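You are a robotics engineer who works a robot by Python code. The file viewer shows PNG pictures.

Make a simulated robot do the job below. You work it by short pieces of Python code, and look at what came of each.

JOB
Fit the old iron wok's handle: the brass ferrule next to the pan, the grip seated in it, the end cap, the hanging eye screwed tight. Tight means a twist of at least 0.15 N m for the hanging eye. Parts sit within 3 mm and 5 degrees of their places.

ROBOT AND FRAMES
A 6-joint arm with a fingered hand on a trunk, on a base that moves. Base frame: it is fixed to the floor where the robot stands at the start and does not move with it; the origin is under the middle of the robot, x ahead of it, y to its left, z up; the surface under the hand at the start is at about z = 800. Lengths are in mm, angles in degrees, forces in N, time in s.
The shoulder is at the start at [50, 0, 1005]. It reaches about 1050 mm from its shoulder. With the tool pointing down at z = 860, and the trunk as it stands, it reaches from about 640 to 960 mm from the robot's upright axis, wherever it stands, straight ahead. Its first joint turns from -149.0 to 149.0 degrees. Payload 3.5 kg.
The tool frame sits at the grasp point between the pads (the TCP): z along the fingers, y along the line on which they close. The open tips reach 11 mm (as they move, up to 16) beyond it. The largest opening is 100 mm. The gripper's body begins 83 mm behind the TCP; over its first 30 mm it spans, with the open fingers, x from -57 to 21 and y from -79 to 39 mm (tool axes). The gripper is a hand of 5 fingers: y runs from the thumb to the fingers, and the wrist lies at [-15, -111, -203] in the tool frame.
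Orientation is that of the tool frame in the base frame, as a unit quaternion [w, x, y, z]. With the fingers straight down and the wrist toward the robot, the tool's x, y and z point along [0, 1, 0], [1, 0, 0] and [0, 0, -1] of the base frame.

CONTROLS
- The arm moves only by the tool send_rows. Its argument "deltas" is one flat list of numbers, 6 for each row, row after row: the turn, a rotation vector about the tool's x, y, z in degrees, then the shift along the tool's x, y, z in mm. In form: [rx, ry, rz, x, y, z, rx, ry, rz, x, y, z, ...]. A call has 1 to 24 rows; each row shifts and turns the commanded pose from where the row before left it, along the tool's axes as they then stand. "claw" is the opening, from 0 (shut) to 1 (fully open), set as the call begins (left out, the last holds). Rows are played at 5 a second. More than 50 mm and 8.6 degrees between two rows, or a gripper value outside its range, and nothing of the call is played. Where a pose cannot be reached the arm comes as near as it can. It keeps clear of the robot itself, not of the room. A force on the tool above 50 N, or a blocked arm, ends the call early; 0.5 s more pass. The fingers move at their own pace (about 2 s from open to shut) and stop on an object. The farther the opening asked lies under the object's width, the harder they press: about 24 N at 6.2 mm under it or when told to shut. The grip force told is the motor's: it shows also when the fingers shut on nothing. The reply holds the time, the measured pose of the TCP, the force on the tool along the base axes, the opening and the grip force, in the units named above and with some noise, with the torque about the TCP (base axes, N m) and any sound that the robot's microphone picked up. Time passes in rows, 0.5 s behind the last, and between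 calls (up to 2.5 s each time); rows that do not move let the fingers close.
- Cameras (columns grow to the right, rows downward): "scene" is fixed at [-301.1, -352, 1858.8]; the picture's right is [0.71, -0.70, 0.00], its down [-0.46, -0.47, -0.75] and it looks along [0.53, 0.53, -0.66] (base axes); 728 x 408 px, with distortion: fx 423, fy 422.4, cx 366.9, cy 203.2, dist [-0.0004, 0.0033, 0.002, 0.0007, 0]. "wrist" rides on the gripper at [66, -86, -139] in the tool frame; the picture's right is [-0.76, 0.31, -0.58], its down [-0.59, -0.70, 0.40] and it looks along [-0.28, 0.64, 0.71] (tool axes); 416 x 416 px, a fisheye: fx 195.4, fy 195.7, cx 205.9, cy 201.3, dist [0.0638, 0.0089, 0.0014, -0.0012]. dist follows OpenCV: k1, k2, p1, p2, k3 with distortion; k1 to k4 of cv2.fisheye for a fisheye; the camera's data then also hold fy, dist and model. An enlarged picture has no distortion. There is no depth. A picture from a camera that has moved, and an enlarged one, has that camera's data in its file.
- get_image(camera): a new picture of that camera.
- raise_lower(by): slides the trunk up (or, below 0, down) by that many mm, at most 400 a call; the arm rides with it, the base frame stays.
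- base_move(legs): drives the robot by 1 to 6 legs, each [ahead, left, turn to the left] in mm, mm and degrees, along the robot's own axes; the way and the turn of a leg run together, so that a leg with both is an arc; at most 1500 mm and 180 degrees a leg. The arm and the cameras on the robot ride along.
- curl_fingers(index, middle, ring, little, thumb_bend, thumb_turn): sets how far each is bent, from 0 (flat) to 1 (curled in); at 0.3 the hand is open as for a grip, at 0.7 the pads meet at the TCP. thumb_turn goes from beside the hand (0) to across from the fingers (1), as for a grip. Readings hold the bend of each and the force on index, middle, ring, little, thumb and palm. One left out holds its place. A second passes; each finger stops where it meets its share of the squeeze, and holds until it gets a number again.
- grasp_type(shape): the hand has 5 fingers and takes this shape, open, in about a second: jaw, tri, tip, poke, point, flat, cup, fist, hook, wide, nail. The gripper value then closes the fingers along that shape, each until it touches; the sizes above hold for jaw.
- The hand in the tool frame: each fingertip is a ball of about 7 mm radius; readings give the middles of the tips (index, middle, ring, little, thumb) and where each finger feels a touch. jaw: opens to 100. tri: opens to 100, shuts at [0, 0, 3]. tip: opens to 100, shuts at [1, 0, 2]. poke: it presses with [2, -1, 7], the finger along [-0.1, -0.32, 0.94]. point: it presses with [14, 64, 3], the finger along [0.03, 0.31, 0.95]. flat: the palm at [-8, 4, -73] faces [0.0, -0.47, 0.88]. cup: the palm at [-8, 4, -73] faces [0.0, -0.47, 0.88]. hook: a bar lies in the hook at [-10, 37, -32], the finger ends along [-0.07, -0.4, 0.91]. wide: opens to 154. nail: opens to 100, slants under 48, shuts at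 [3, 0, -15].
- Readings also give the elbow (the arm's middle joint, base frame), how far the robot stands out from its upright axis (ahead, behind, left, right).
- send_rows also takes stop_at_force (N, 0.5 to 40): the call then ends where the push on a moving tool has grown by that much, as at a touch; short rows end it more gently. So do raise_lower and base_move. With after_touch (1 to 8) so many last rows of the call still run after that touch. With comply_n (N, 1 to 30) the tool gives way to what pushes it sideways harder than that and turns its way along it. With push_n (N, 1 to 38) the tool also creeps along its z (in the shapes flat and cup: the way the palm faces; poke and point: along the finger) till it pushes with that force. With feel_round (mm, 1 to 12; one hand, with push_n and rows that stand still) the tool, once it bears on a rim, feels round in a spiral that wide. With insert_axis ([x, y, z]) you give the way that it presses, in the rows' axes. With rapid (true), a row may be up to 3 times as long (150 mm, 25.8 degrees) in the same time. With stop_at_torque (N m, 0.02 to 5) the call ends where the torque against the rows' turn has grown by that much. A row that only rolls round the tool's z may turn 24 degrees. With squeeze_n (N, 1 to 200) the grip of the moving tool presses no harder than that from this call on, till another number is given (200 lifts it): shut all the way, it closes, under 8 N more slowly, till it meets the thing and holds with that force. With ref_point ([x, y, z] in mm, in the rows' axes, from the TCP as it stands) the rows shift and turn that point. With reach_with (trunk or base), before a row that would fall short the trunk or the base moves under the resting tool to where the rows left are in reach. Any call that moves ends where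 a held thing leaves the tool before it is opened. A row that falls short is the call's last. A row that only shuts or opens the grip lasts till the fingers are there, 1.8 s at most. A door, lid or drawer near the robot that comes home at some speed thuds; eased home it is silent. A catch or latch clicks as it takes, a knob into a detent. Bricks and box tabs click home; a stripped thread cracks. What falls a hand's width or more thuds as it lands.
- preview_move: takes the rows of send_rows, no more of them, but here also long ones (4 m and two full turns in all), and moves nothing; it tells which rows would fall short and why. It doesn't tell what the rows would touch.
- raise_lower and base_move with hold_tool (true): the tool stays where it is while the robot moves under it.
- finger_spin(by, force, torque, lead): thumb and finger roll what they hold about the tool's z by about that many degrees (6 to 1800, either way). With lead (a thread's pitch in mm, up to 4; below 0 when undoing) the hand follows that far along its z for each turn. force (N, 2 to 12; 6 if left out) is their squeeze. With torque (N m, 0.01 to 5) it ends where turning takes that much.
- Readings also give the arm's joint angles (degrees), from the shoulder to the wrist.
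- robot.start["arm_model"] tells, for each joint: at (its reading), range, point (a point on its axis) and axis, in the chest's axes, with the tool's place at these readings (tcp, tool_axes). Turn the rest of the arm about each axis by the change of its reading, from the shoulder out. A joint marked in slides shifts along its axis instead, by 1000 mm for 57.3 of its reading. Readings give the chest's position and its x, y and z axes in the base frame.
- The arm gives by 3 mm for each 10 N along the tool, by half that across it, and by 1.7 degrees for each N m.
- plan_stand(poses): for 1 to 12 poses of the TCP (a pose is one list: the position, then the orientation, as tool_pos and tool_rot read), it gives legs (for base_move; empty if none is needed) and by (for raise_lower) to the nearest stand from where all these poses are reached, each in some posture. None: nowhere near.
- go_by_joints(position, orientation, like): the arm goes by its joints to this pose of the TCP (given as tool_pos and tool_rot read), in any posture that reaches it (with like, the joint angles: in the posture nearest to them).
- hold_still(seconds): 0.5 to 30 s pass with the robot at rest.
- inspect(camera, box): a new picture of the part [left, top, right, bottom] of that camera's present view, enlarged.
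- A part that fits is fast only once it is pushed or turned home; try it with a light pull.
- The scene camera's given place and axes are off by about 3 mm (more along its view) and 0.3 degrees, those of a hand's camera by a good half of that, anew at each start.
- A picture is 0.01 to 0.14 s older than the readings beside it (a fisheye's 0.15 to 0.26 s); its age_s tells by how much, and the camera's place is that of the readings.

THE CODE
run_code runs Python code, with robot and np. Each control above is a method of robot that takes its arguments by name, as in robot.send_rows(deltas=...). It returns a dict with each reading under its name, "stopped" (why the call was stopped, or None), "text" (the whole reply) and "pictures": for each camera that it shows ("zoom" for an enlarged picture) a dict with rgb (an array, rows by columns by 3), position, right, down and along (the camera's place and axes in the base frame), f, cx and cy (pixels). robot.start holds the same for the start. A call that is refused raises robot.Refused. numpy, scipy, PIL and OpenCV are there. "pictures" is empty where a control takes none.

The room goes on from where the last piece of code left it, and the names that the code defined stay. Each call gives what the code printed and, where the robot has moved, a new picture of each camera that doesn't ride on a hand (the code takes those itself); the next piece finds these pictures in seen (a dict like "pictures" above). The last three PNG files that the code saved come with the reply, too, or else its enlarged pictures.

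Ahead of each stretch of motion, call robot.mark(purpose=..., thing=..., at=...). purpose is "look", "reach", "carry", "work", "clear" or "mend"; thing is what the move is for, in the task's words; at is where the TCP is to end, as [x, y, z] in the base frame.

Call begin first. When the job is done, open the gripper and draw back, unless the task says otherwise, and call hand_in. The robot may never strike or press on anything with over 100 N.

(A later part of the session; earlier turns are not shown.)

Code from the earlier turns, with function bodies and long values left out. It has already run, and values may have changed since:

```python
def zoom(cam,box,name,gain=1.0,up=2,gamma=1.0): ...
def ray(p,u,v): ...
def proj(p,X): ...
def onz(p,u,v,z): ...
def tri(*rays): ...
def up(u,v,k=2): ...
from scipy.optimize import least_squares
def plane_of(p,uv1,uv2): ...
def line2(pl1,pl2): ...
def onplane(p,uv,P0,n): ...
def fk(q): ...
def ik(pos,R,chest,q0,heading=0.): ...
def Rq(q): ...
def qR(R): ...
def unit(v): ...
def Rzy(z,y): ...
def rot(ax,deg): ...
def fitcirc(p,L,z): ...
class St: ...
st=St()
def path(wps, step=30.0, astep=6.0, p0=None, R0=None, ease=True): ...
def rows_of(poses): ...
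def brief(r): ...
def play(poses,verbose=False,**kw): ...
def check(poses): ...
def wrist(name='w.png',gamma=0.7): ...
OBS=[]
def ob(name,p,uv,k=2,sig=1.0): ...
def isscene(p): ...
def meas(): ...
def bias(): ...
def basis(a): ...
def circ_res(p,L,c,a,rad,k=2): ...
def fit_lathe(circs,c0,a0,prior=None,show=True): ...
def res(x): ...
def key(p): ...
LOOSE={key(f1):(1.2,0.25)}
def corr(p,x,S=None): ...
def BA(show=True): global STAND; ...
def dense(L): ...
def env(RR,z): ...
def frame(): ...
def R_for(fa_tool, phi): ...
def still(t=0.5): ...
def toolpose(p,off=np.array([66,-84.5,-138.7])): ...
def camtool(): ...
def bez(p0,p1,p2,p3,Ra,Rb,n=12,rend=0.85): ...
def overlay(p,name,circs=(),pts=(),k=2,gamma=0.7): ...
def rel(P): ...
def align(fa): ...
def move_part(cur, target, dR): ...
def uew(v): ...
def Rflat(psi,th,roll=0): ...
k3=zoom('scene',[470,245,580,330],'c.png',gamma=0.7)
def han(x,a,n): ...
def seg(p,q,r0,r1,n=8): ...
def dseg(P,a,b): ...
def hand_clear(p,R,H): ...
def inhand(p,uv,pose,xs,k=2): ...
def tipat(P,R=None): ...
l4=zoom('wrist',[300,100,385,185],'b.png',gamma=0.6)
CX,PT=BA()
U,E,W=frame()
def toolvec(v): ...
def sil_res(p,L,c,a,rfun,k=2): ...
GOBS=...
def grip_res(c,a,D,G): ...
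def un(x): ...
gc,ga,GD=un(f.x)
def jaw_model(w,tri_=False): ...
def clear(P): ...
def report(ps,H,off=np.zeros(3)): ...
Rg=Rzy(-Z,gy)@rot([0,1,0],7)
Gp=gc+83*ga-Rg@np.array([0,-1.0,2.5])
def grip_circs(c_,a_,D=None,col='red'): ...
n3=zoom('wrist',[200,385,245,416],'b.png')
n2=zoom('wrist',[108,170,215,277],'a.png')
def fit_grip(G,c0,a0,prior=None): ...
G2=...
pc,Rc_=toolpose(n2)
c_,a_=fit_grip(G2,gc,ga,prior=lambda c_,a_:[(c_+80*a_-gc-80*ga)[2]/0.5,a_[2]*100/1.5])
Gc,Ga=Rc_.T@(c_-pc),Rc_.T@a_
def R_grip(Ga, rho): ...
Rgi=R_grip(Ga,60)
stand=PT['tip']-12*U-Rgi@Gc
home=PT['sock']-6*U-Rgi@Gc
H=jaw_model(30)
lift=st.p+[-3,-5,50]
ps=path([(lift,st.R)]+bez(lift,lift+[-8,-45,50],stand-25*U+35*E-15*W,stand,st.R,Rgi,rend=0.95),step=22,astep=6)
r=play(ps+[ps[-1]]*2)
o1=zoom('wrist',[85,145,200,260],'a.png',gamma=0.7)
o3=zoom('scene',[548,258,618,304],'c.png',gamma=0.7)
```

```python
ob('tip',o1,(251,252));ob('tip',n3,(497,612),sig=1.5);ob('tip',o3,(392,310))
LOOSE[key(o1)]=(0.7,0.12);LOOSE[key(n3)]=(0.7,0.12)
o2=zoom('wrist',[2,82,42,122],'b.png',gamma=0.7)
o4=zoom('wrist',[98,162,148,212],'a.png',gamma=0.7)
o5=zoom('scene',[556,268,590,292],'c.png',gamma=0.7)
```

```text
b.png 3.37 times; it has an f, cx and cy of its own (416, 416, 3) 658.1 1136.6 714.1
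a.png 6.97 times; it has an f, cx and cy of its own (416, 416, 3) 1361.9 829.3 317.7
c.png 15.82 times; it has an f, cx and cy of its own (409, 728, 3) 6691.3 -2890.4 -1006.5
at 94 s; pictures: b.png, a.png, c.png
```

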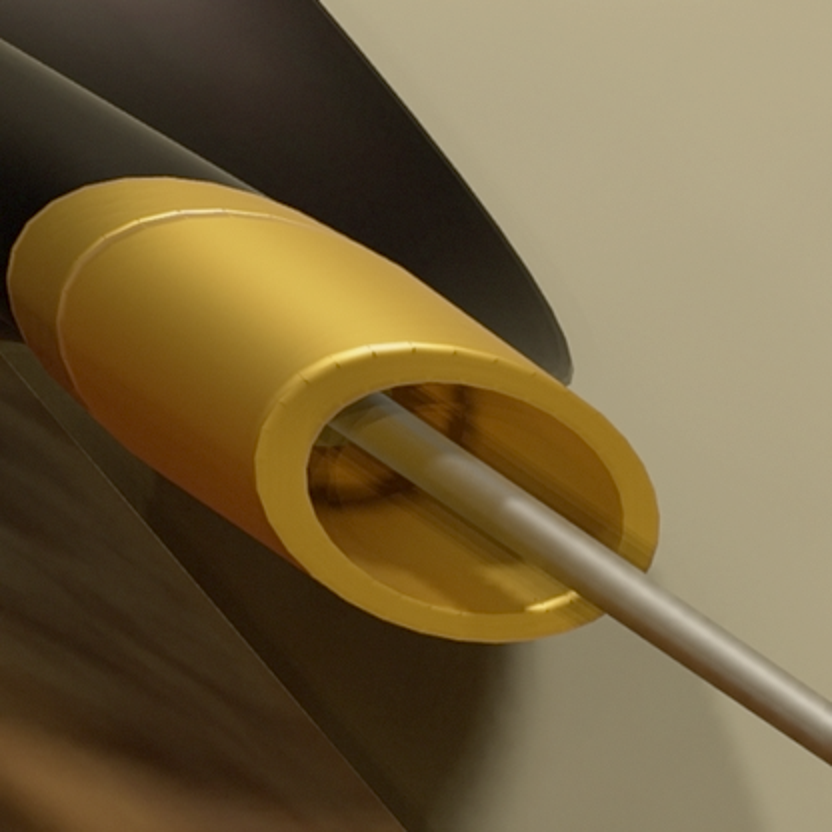

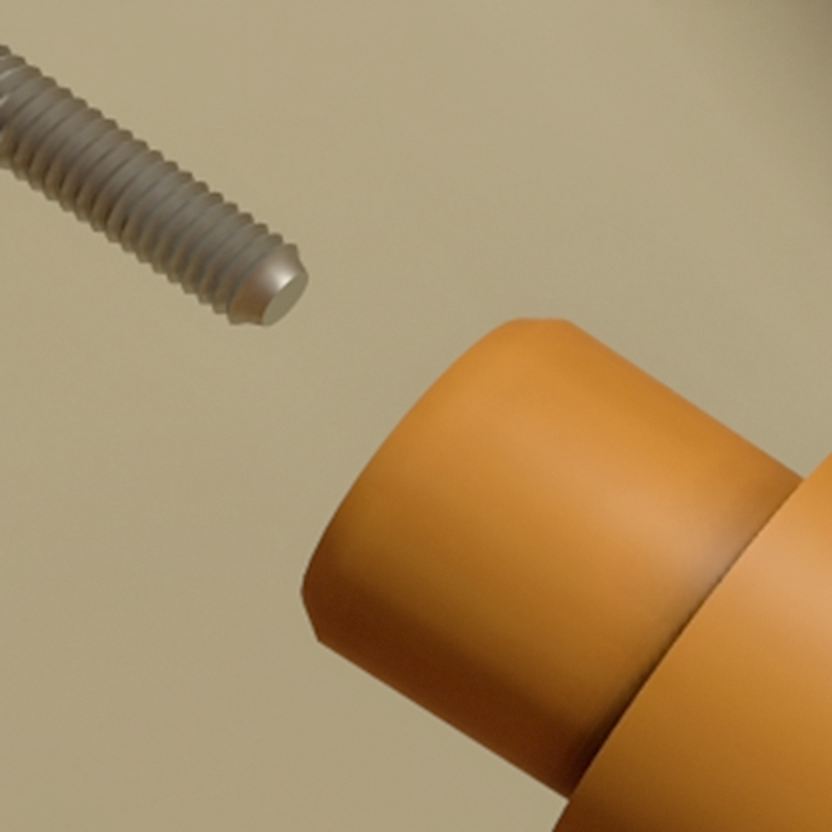

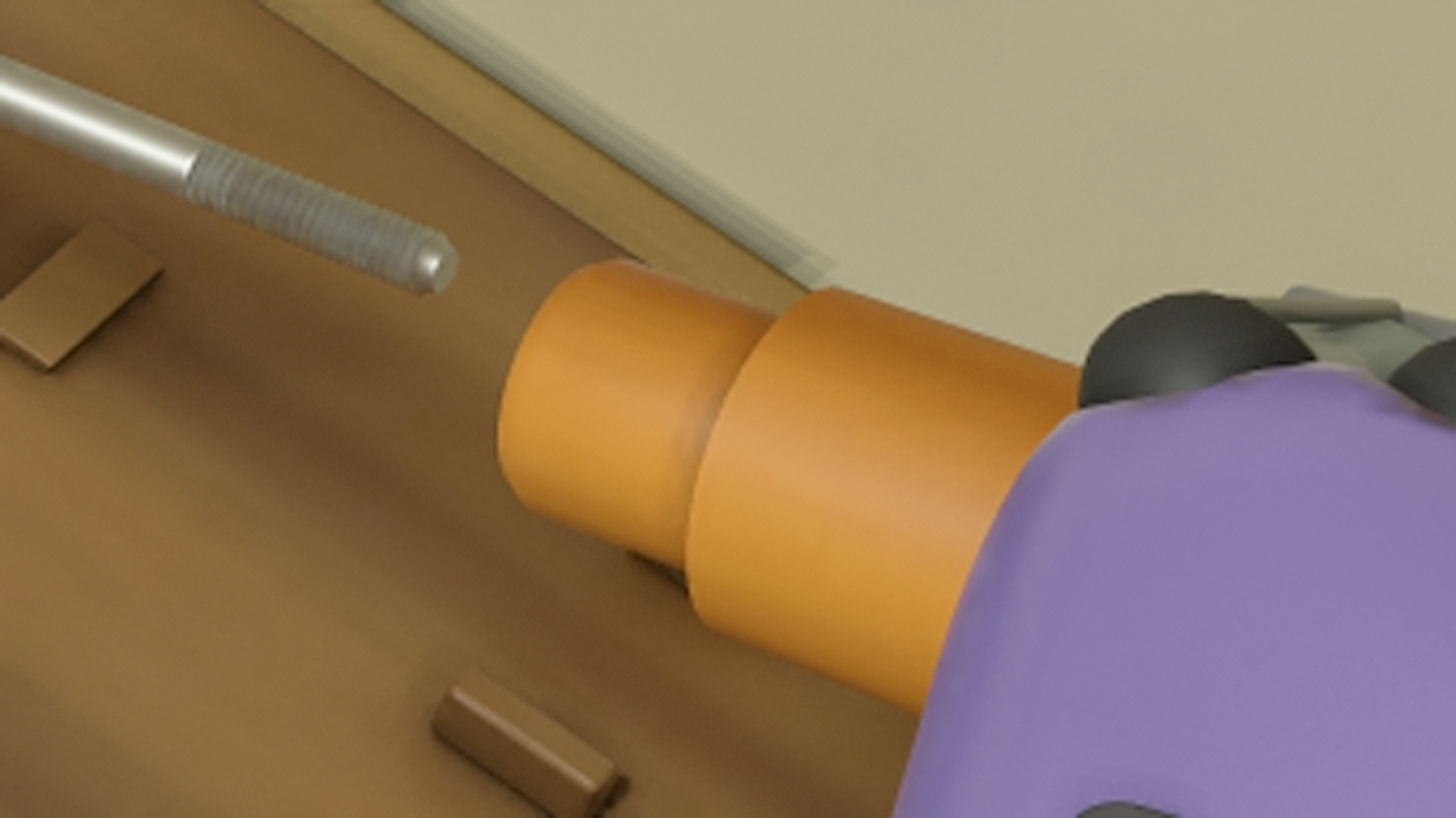

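```python
from scipy.ndimage import gaussian_filter,map_coordinates
def snap(p,L,k=2,w=3.0):
    im=(p['rgb']/255.)**0.7
    gx=np.stack([gaussian_filter(im[...,c],1.0,order=(0,1)) for c in range(3)],-1);gy_=np.stack([gaussian_filter(im[...,c],1.0,order=(1,0)) for c in range(3)],-1)
    mag=np.sqrt((gx**2+gy_**2).sum(-1));out=[]
    for uv in L:
        x=np.array(up(*uv,k));i,j=int(round(x[1])),int(round(x[0]));sl=(slice(max(i-3,0),i+4),slice(max(j-3,0),j+4))
        T=np.array([[(gx[sl]**2).sum(),(gx[sl]*gy_[sl]).sum()],[(gx[sl]*gy_[sl]).sum(),(gy_[sl]**2).sum()]]);n=np.linalg.eigh(T)[1][:,1];tg=np.array([-n[1],n[0]])
        t=np.arange(-w,w+0.01,0.1)
        v=sum(map_coordinates(mag,[x[1]+t*n[1]+s*tg[1],x[0]+t*n[0]+s*tg[0]],order=3,mode='nearest') for s in (-1,0,1))
        y=x+t[np.argmax(v)]*n;out.append(tuple((y+0.5)*k-0.5))
    return out
OBS[:]=[o for o in OBS if o[1] is not o1 and o[1] is not o3]
ob('tip',o4,(285,298),sig=0.5);ob('tip',o5,(444,268),sig=0.5)
ob('ftop',o2,(457,492),sig=1.5);ob('ftop',l4,(500,492),sig=2)
OBS.append(('ftop',k3,up(686,127),1.5))
CX,PT=BA(False);U,E,W=frame();print(CX,PT['tip'],PT['sock'],U*100,'ftop',rel(PT['ftop']))
def grip_res(c,a,D,G):
    out=[]
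    for p,kind,L in G:
        q=corr(p,CX)
        if kind=='front': out+=circ_res(q,L,c,a,D['rf'])
        elif kind=='sh': out+=circ_res(q,L,c+D['Lt']*a,a,D['r0'])
        elif kind=='back': out+=circ_res(q,L,c+D['L']*a,a,D['r2'])
        elif kind=='bhole': out+=circ_res(q,L,c+D['L']*a,a,D['rh'])
        elif kind=='tsil': out+=sil_res(q,L,c,a,lambda s:D['rt'])
        else: out+=sil_res(q,L,c,a,lambda s:np.interp(s,[D['Lt'],D['s1'],D['L']],[D['r0'],D['r1'],D['r2']]))
    return out
G3=[(o4,'front',[(302,590),(320,540),(360,472),(420,398),(480,340),(508,322)]),(o4,'tsil',[(590,335),(680,396),(780,463),(335,651),(440,718),(550,787)]),(o4,'sh',[(820,461),(565,808)]),
 (o1,'bsil',[(520,326),(620,386),(720,447),(790,489),(380,519),(480,586),(580,653),(700,734)]),(o1,'sh',[(372,498),(497,325)]),
 (o5,'front',[(498,440),(507,380),(535,320),(575,275)]),(o5,'tsil',[(660,270),(750,305),(545,518),(610,543)]),(o5,'sh',[(688,540),(705,445),(750,352),(795,303)]),(o5,'bsil',[(860,295),(950,324),(1060,361),(730,636),(820,674),(905,708)]),
 (o3,'back',[(1447,660),(1440,720),(1415,780),(1349,780),(1358,715),(1390,650),(1425,622)]),(o3,'bhole',[(1386,735),(1393,708),(1404,698),(1411,712),(1405,737),(1394,748)])]
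G3=[(p,kd,snap(p,L)) for p,kd,L in G3];GOBS2=[(p,kd,snap(p,L,w=2)) for p,kd,L in GOBS]
GD=dict(GD,rf=10.0,rh=3.5);keys=list(GD)
pc,Rc_=toolpose(o1);c0,a0=pc+Rc_@Gc,Rc_@Ga
def un(x): return x[:3],unit(a0+x[3]*E/100+x[4]*W/100),x[5:8],unit([x[8]/100,-1,x[9]/100]),dict(zip(keys,x[10:]))
def res(x):
    c_,a_,c2,a2,D=un(x);return grip_res(c_,a_,D,G3)+[0.5*v for v in grip_res(c2,a2,D,GOBS2)]
f=least_squares(res,np.r_[c0,0,0,gc,-9.5,0,list(GD.values())],loss='soft_l1');c_,a_,_,_,GD=un(f.x)
print({k:round(float(v),2) for k,v in GD.items()},'rms',np.sqrt(np.mean(f.fun**2)))
print('front',rel(c_),'back',rel(c_+GD['L']*a_),'tilt E,W deg',a_@E*57.3,a_@W*57.3)
print('in tool',Rc_.T@(c_-pc),Rc_.T@a_*100)
overlay(o1,'a.png',grip_circs(c_,a_)+[(PT['tip']+s*U,U,3,'cyan') for s in (1.2,20,30)]);overlay(o2,'b.png',[(PT['tip']+s*U,U,3,'cyan') for s in (100,120,136)]+[(PT['sock']-24*U,U,15.66,'red')])
```

```text
[-0.97  0.58 -2.55  0.07 -0.02 -0.1  -3.4  -0.54 -1.58 -0.13 -0.11 -0.08] [ 592.21 -201.54  947.57] [605.97 -49.95 898.1 ] [  8.59  94.72 -30.9 ] ftop [134.77  -0.97  -0.52]
{'Lt': 19.07, 'rt': 11.42, 'r0': 15.18, 's1': 84.6, 'r1': 17.46, 'L': 134.27, 'r2': 15.18, 'rf': 9.76, 'rh': 3.56} rms 0.6033886000442021
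front [-12.21  -3.82  -3.39] back [-146.37    1.01   -1.38] tilt E,W deg 2.064927390920323 0.8543431595115367
in tool [83.16 -1.62  9.59] [-99.5   -2.92  -9.56]
at 94 s; pictures: a.png, b.png
```

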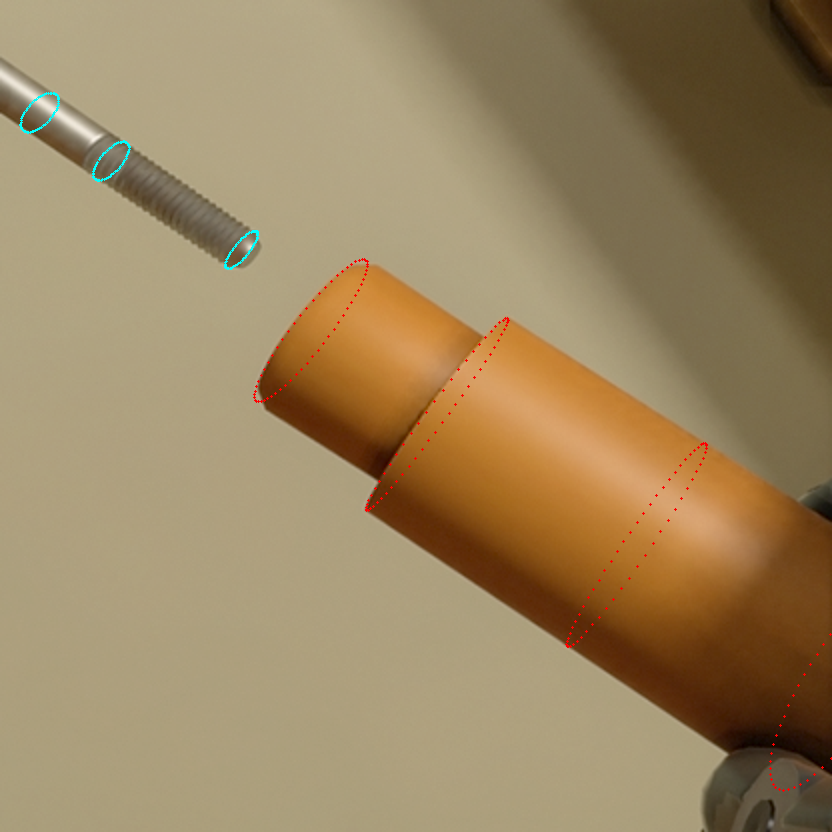

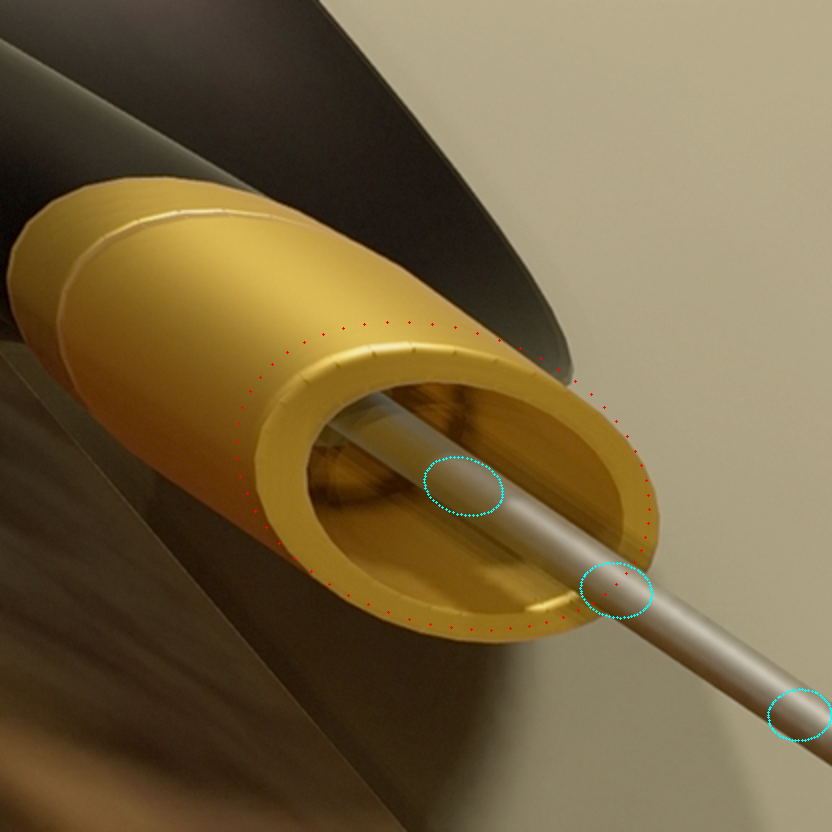

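```python
dR=align(-a_)
w=move_part(c_,PT['tip']-3*U,dR)
ps=path([w],step=3,astep=0.8,ease=False)
r=play(ps+[ps[-1]]*3)
pprev=toolpose(o1);Gc,Ga=pprev[1].T@(c_-pprev[0]),pprev[1].T@a_
def grip_now(p): pc,Rc_=toolpose(p);return pc+Rc_@Gc,Rc_@Ga
o4=zoom('wrist',[98,162,148,212],'a.png',gamma=0.7);o5=zoom('scene',[556,268,590,292],'c.png',gamma=0.7)
c_,a_=grip_now(o4);print('front',rel(c_),'tilt',a_@E*57.3,a_@W*57.3)
def gcirc(c_,a_): return [(c_,a_,GD['rf'],'red'),(c_+1.7*a_,a_,GD['rt'],'red'),(c_,a_,3.55,'lime'),(c_+GD['Lt']*a_,a_,GD['r0'],'red'),(c_+GD['L']*a_,a_,GD['r2'],'red'),(PT['tip'],U,2,'cyan')]
overlay(o4,'a.png',gcirc(c_,a_));overlay(o5,'c.png',gcirc(c_,a_))
```

```text
t 95.0 stop None pos [583.9, -282.9, 975.9] F [-0.1, 0.6, -0.4] T [0.0, -0.02, 0.0] w 23.0 ff [8.2, 4.7, 2.0, 0.5, 16.0, 0.0] q [33.7, 78.0, 0.0, 3.6, 113.4, -39.3, -132.1]
  err [-1.89 -0.34 -1.31] [ 0.04  0.14 -0.07]
a.png 6.97 times; it has an f, cx and cy of its own (416, 416, 3) 1361.9 829.3 317.7
c.png 15.82 times; it has an f, cx and cy of its own (409, 728, 3) 6691.3 -2890.4 -1006.5
front [-3.54 -0.19 -1.03] tilt -0.23741139688578072 -0.33683009806626885
at 95 s; pictures: scene, a.png, c.png
```

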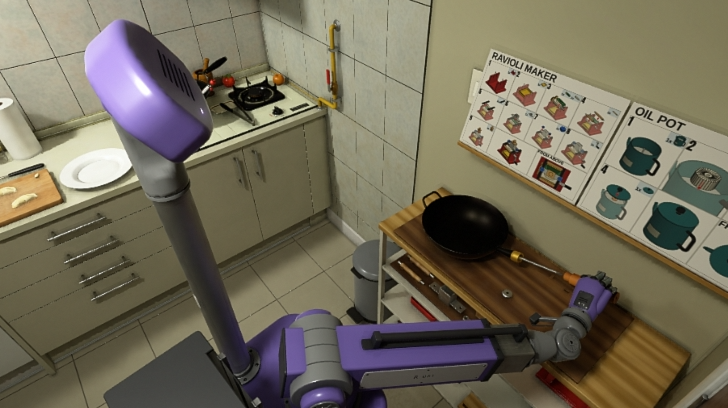

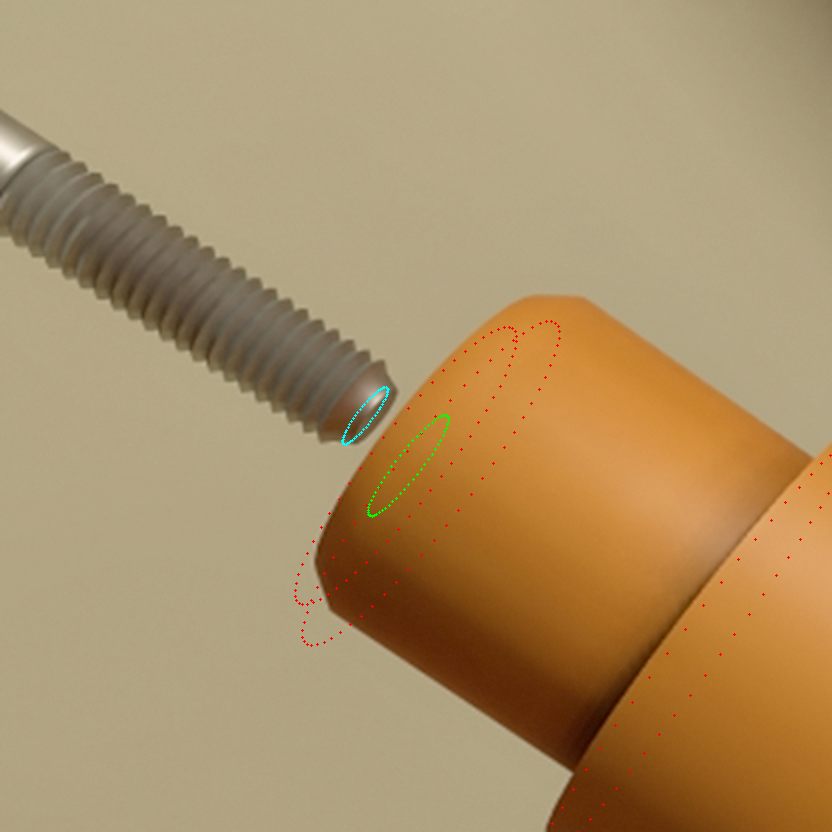

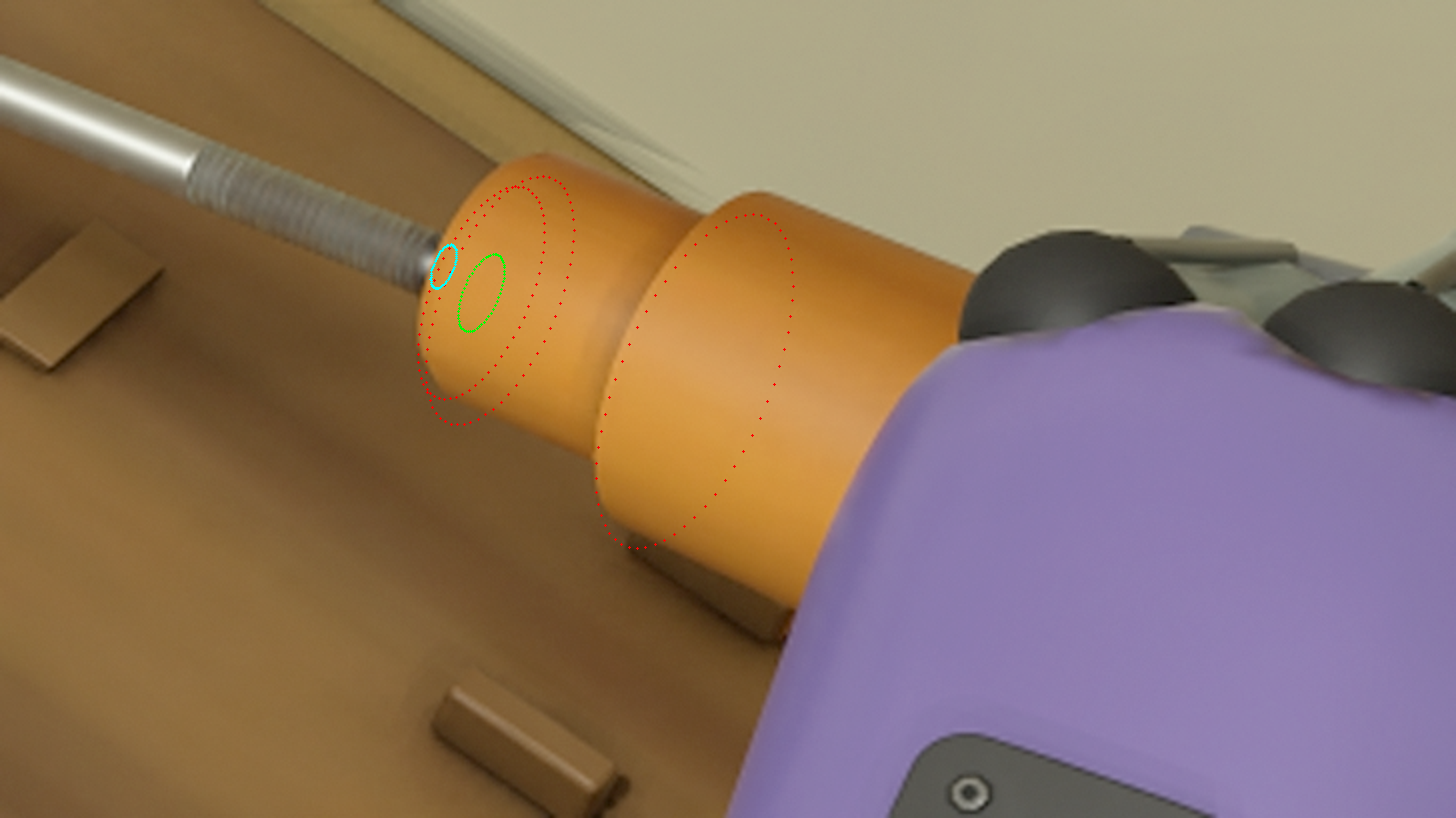

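```python
def grip_auto(views,c0,a0,show=True):
    # sample the model outline in each view, snap to the edges, fit; repeat
    c_,a_=c0,a0
    for w in (20,8,3):
        G=[]
        for p,spec in views:
            q=corr(p,CX);v=unit(q['position']-c_);n=unit(np.cross(a_,v));m=unit(np.cross(n,a_));h_,w_=p['rgb'].shape[:2]
            for kind,ss in spec.items():
                if kind in('tsil','bsil'):
                    P_=[c_+s*a_+sg*n*(GD['rt'] if kind=='tsil' else np.interp(s,[GD['Lt'],GD['s1'],GD['L']],[GD['r0'],GD['r1'],GD['r2']])) for s in ss for sg in (1,-1)]
                elif kind=='front': P_=[c_+GD['rf']*(np.cos(t)*m+np.sin(t)*n) for t in np.radians(ss)]
                else: P_=[c_+GD['L']*a_+GD['rh']*(np.cos(t)*m+np.sin(t)*n) for t in np.radians(ss)]
                L=[tuple((x+0.5)*2-0.5) for x in proj(q,np.array(P_)) if 8<x[0]<w_-8 and 8<x[1]<h_-8]
                if L: G.append((p,kind,snap_n(p,L,q,c_,a_,kind,min(w,4) if kind=='bhole' else w)))
        e1_,e2_=basis(a_);cc,aa=c_,a_
        un=lambda x:(cc+x[:3],unit(aa+x[3]*e1_/100+x[4]*e2_/100))
        f=least_squares(lambda x:grip_res(*un(x),GD,G),np.zeros(5),loss='cauchy');c_,a_=un(f.x)
    if show: print('front',rel(c_),'tilt',round(a_@E*57.3,2),round(a_@W*57.3,2),'med res',np.median(abs(f.fun)).round(2),'n bad',int((abs(f.fun)>1.5).sum()),len(f.fun))
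    return c_,a_
def snap_n(p,L,q,c_,a_,kind,w):
    im=(p['rgb']/255.)**0.7;ch=gaussian_filter(im[...,0]-im[...,2]*1.2,0.8) if kind!='bhole' else gaussian_filter(im[...,0],0.8)
    A0,A1=proj(q,c_)[0],proj(q,c_+20*a_)[0];d=unit(A1-A0);out=[]
    for uv in L:
        x=np.array(up(*uv))
        if kind=='front': n=-d
        elif kind=='bhole': n=-unit(x-proj(q,c_+GD['L']*a_)[0])
        else:
            n=np.array([d[1],-d[0]]);n=n*np.sign(n@(x-A0))
        t=np.arange(-w,w+0.01,0.1);v=map_coordinates(ch,[x[1]+t*n[1],x[0]+t*n[0]],order=3,mode='nearest')
        y=x+t[np.argmin(np.gradient(v))]*n;out.append(tuple((y+0.5)*2-0.5))
    return out
def zq(cam,box): return robot.inspect(camera=cam,box=box)['pictures']['zoom']
def look_grip(c0,a0):
    v1=zq('wrist',[98,162,148,212]);v2=zq('wrist',[85,145,200,260]);v3=zq('scene',[556,268,590,292]);v4=zq('scene',[548,258,618,304])
    c_,a_=grip_auto([(v1,dict(tsil=[4,7,10,13],front=[-50,-35,35,50])),(v2,dict(bsil=[23,32,41,50,59,66])),(v3,dict(tsil=[4,7,10],bsil=[23,27,31,35],front=[-50,-35,35,50])),(v4,dict(bhole=range(0,360,45)))],c0,a0)
    return c_,a_,v1,v3
c_,a_,v1,v3=look_grip(c_+1.8*W+0.8*E,a_)
r=still(1.0);print(r['fingertips'],r['finger forces'])
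c_,a_,v1,v3=look_grip(c_,a_)
overlay(v1,'a.png',gcirc(c_,a_));overlay(v3,'c.png',gcirc(c_,a_))
```

```text
front [-3.27  0.58  1.21] tilt -1.1 -1.21 med res 0.33 n bad 1 50
[[7.2, 18.3, 4.0], [-10.9, 16.6, 4.0], [-27.3, 15.6, 1.0], [-42.5, 12.7, -10.6], [1.1, -25.3, 3.4]] [7.7, 4.8, 2.2, 0.3, 15.7, 0.0]
front [-3.28  1.56  1.63] tilt -1.69 -1.44 med res 0.28 n bad 2 50
at 96 s; pictures: scene, a.png, c.png
```

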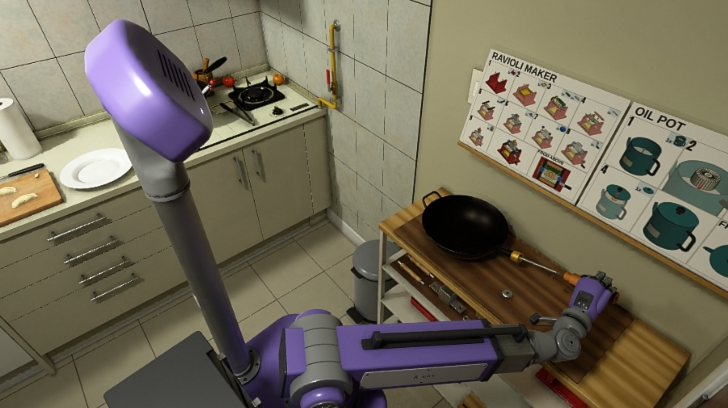

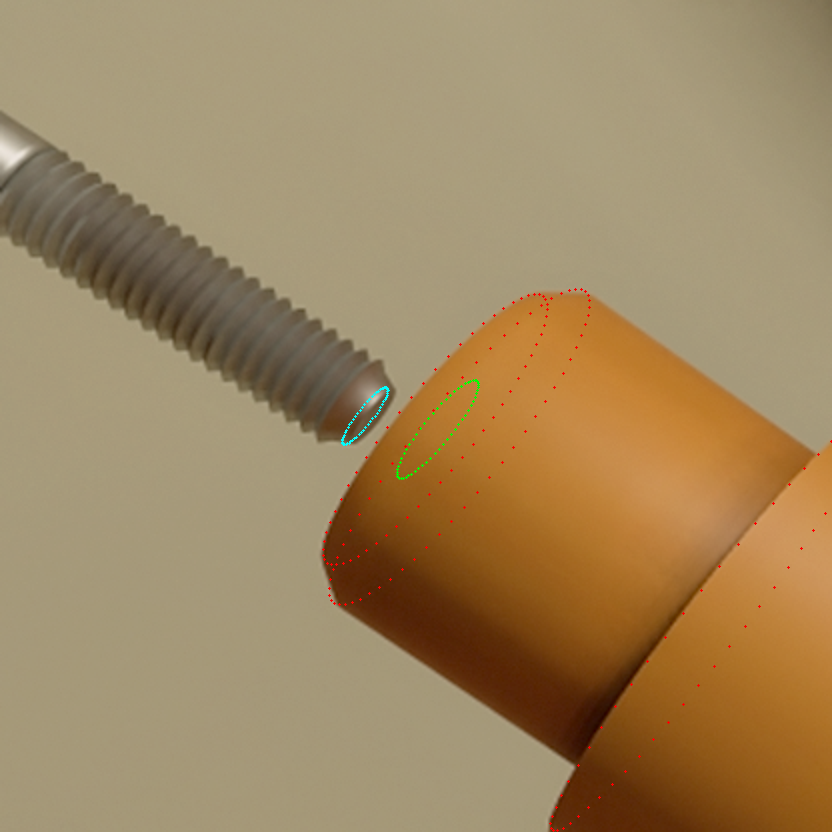

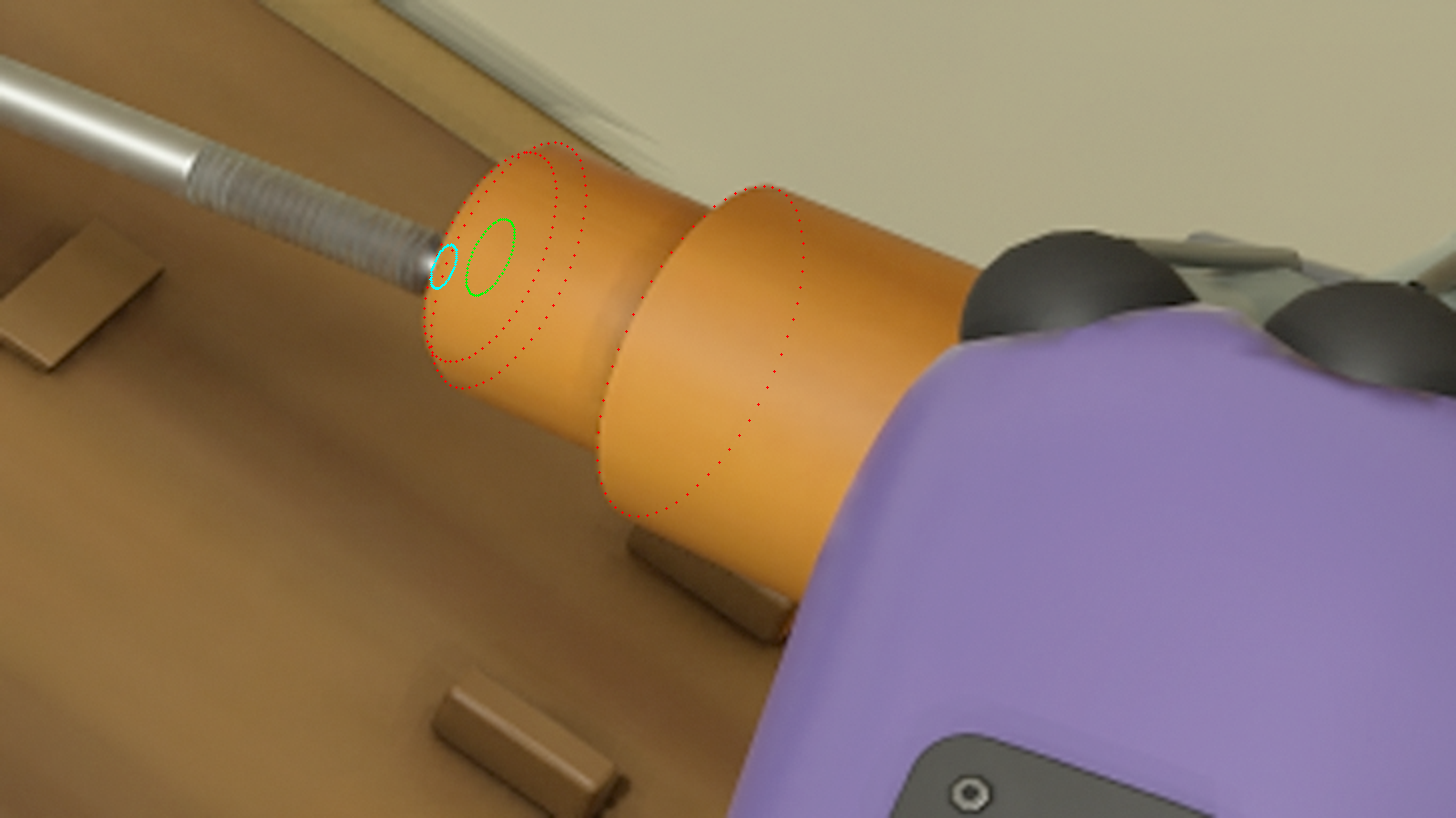

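```python
robot.mark(purpose='work',thing='grip',at=[float(v) for v in home])
dR=align(-a_)
cp=c_+0.5*E+0.3*W
w1=move_part(cp,PT['tip']-2.0*U,dR);w2=move_part(cp,PT['tip']+14*U,dR)
ps=path([w1],step=1.5,astep=1.2,ease=False)+path([w2],step=2.0,ease=False,p0=w1[0],R0=w1[1])
p0=meas()[0]
r=play(ps,stop_at_force=4);print('F',uew(r['wrist_force']),'moved',uew(meas()[0]-p0))
v1=zoom('wrist',[85,145,200,260],'a.png',gamma=0.7);v3=zoom('scene',[548,258,618,304],'c.png',gamma=0.7)
```

```text
t 98.5 stop None pos [587.4, -265.9, 971.6] F [-0.7, -0.9, -1.0] T [-0.01, -0.05, -0.04] w 21.9 ff [7.7, 5.6, 2.1, 0.5, 16.1, 0.0] q [32.6, 77.7, 0.0, 3.5, 112.2, -39.9, -132.5]
  err [-0.27  0.31 -0.44] [0.29 0.15 0.11]
F [-0.6  -0.62 -1.25] moved [17.83  1.94  1.27]
a.png 3.14 times; it has an f, cx and cy of its own (416, 416, 3) 612.8 434.1 203.4
c.png 8.87 times; it has an f, cx and cy of its own (409, 728, 3) 3749.9 -1547.9 -483.3
at 99 s; pictures: scene, a.png, c.png
```

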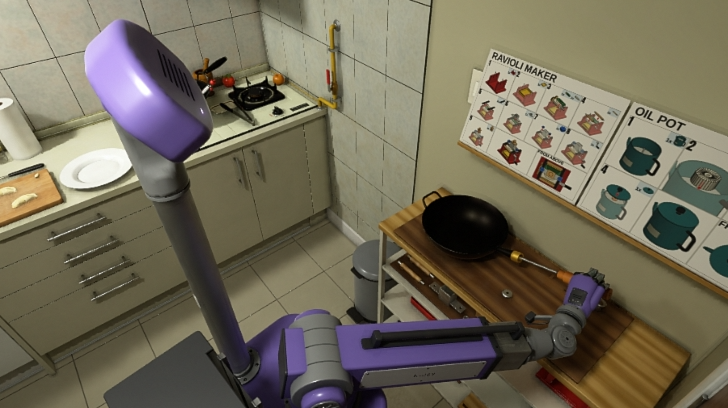

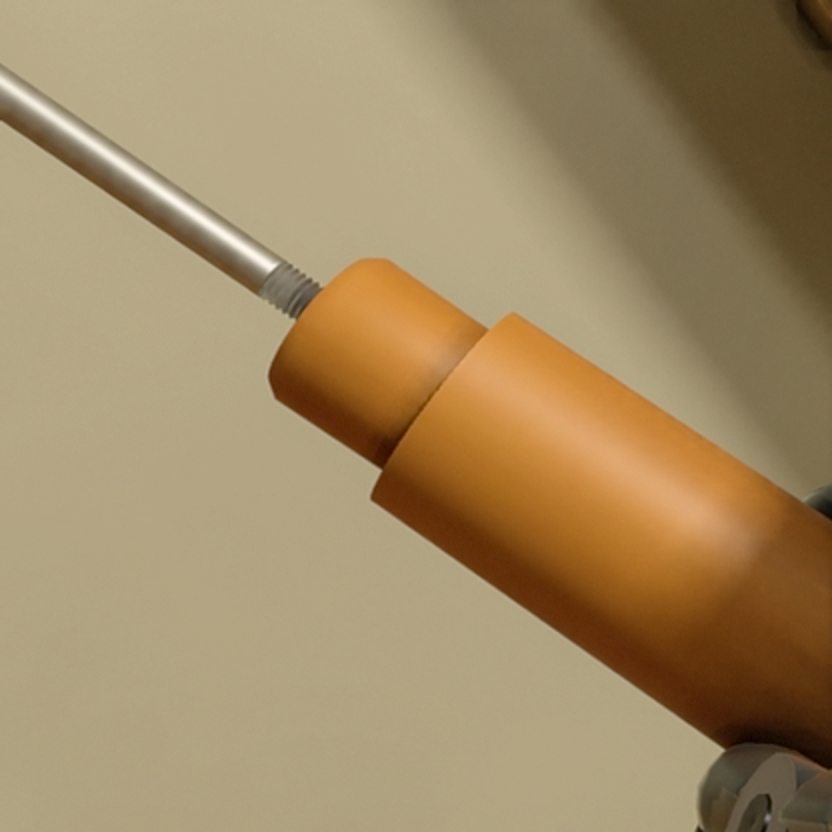

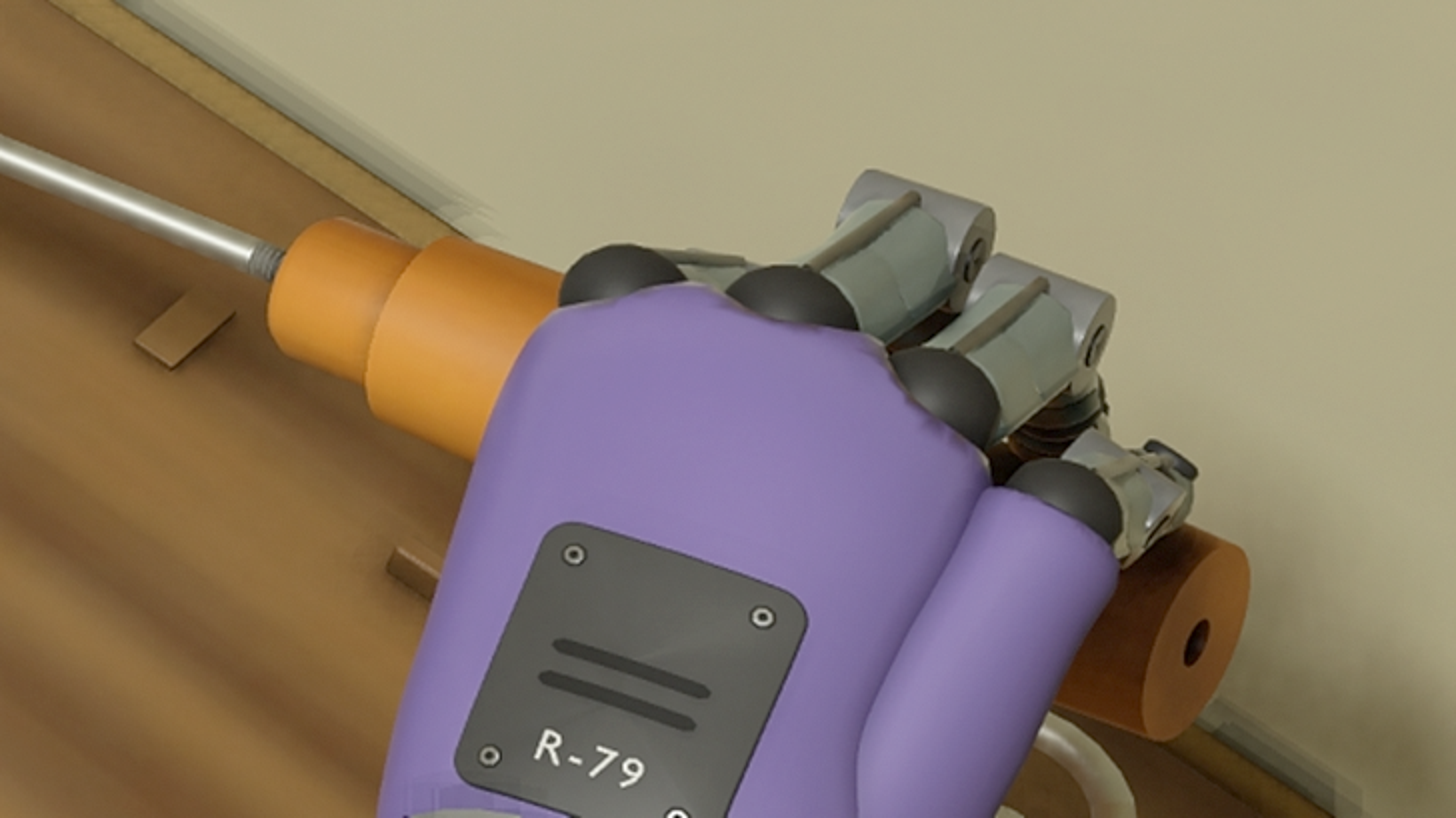

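```python
o_,d_=ray(corr(v3,CX),*up(1197,642));n_=unit(np.cross(d_,U));print('back hole off axis (scene)',(o_-PT['tip'])@n_,uew(n_))
p0=meas()[0]
ps=path([(st.p+116*U,st.R)],step=6,ease=False)
r=play(ps,stop_at_force=6);print('F',uew(r['wrist_force']),'moved',uew(meas()[0]-p0))
r=still(0.5);print('F',uew(r['mean force']),r['torque'])
v1=zoom('wrist',[75,140,175,240],'a.png',gamma=0.7);v3=zoom('scene',[500,240,590,296],'c.png',gamma=0.7)
```

```text
back hole off axis (scene) -0.6270776930039607 [0.   0.67 0.74]
t 103.6 stop None pos [596.2, -154.6, 934.6] F [0.8, -0.4, -1.0] T [0.0, 0.0, 0.0] w 21.9 ff [7.7, 5.4, 1.7, 0.2, 16.3, 0.1] q [20.9, 72.8, 0.0, 1.7, 128.8, -32.5, -149.3]
  err [-1.44  1.74 -1.59] [0.29 0.15 0.11]
F [-0.    0.83 -1.05] moved [117.61  -1.29  -0.69]
F [-0.49  0.28 -1.72] [0.01, -0.01, -0.02]
a.png 3.40 times; it has an f, cx and cy of its own (416, 416, 3) 664.6 521.9 254.2
c.png 7.28 times; it has an f, cx and cy of its own (409, 728, 3) 3080.9 -931.3 -266.5
at 104 s; pictures: scene, a.png, c.png
```

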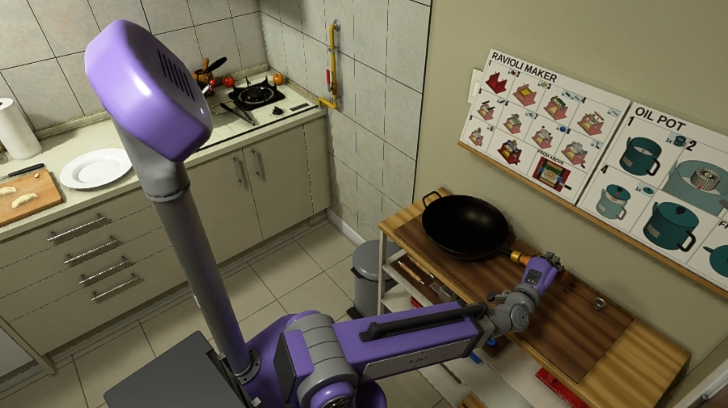

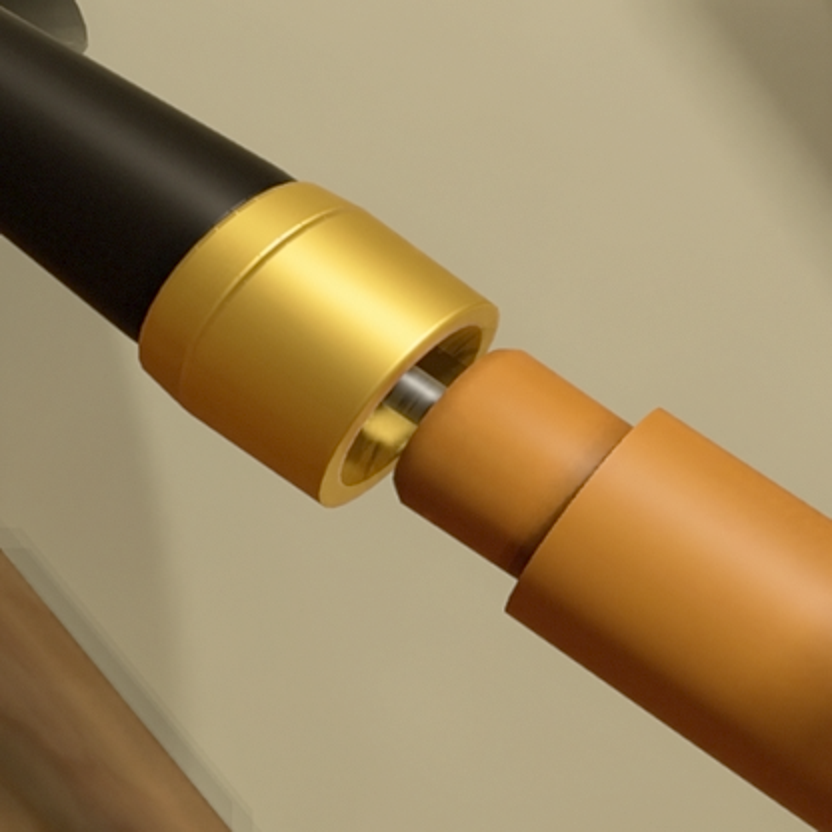

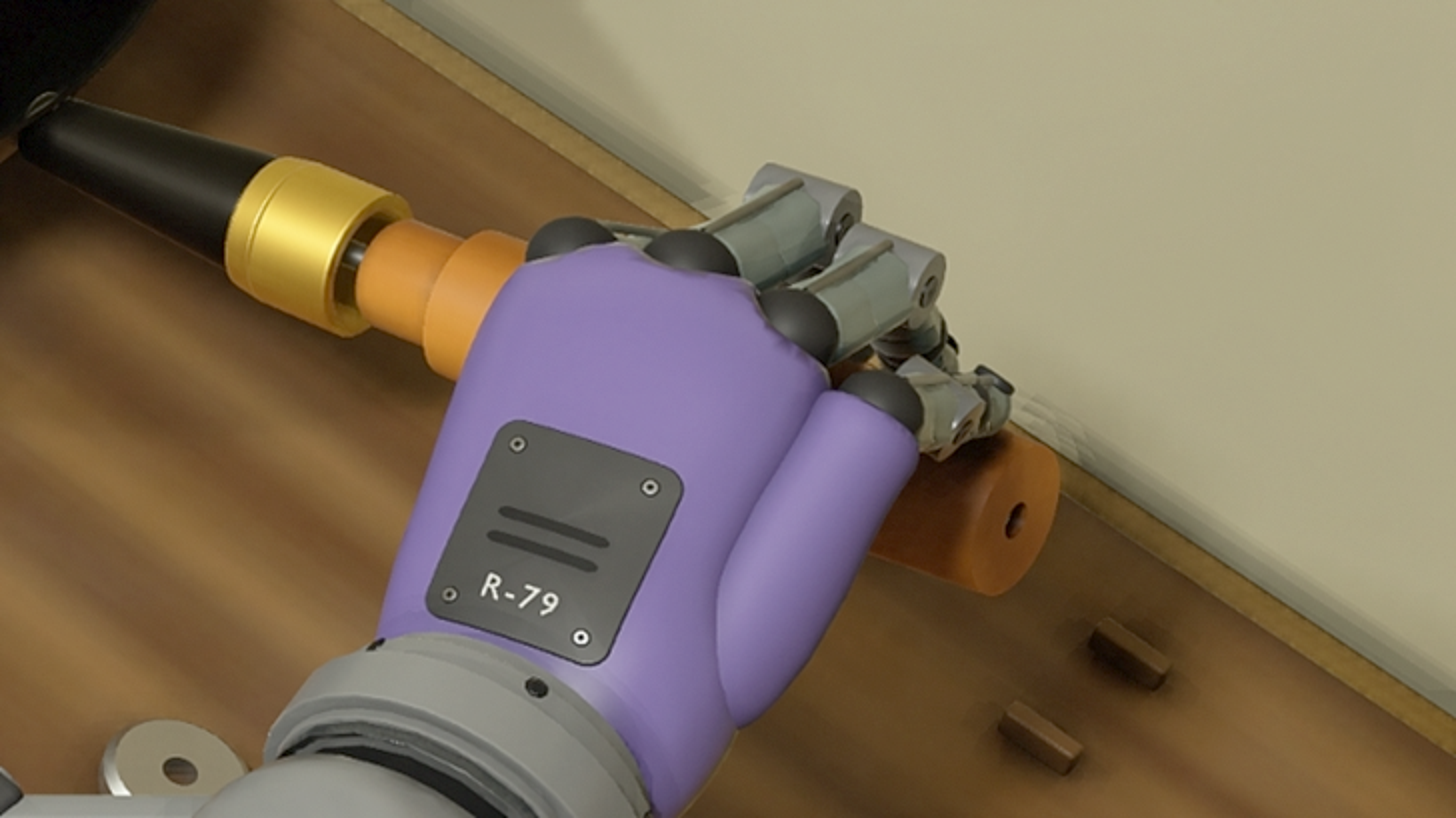

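```python
p0=meas()[0]
ps=path([(st.p+28*U,st.R)],step=2,ease=False)
r=play(ps,stop_at_force=7,verbose=True);print('F',uew(r['wrist_force']),'moved',uew(meas()[0]-p0))
v1=zoom('wrist',[85,150,185,250],'a.png',gamma=0.7);v3=zoom('scene',[500,240,590,296],'c.png',gamma=0.7)
```

```text
time: 107.7
tool_pos: [599.3, -132.4, 927.5]
tool_rot: [0.425, 0.547, 0.677, 0.25]
wrist_force: [-0.7, -3.0, -0.6]
torque: [0.01, -0.01, 0.01]
grip_width: 23.1
finger_force: 16.1
shape: jaw
bend: [0.61, 0.62, 0.63, 0.65, 0.56, 1.0]
finger forces: [8.0, 5.3, 1.9, 0.3, 16.9, 0.1]
fingertips: [[6.3, 17.7, 3.8], [-11.5, 17.2, 3.3], [-27.7, 16.2, 0.1], [-41.8, 13.7, -10.7], [-0.8, -25.0, 3.5]]
touch: [[5.7, 14.0, 2.4], [-11.6, 11.5, 3.7], [-25.9, 11.6, 0.0], [-42.6, 9.6, -7.5], [-0.9, -20.2, 2.9]]
joint angles: [18.2, 71.8, 0.0, 1.5, 133.6, -31.2, -154.0]
elbow: [275.1, -120.1, 977.6]
joints allow a turn about the tool's z of: [10.0, -130.0]
trunk travel left (down, up): [-602.0, 108.0]
robot x, y, heading: [-143.0, 0.2, -0.0]
stands out: [760.0, 331.0, 310.0, 310.0]
chest position: [-137.9, 0.3, 1107.0]
chest axes: [[1.0, -0.0014, -0.0006], [0.0014, 1.0, -0.0001], [0.0006, 0.0001, 1.0]]
stopped in row 14: the force on the tool changed by as much as was asked; the commanded pose now lies on the row's line, as far along as the tool got
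  err [-0.75 -2.58 -0.04] [0.29 0.15 0.11]
F [-2.72 -0.43 -1.51] moved [23.27  1.1   0.2 ]
a.png 3.56 times; it has an f, cx and cy of its own (416, 416, 3) 696.6 490.5 213.2
c.png 7.28 times; it has an f, cx and cy of its own (409, 728, 3) 3080.9 -931.3 -266.5
at 108 s; pictures: scene, a.png, c.png
```

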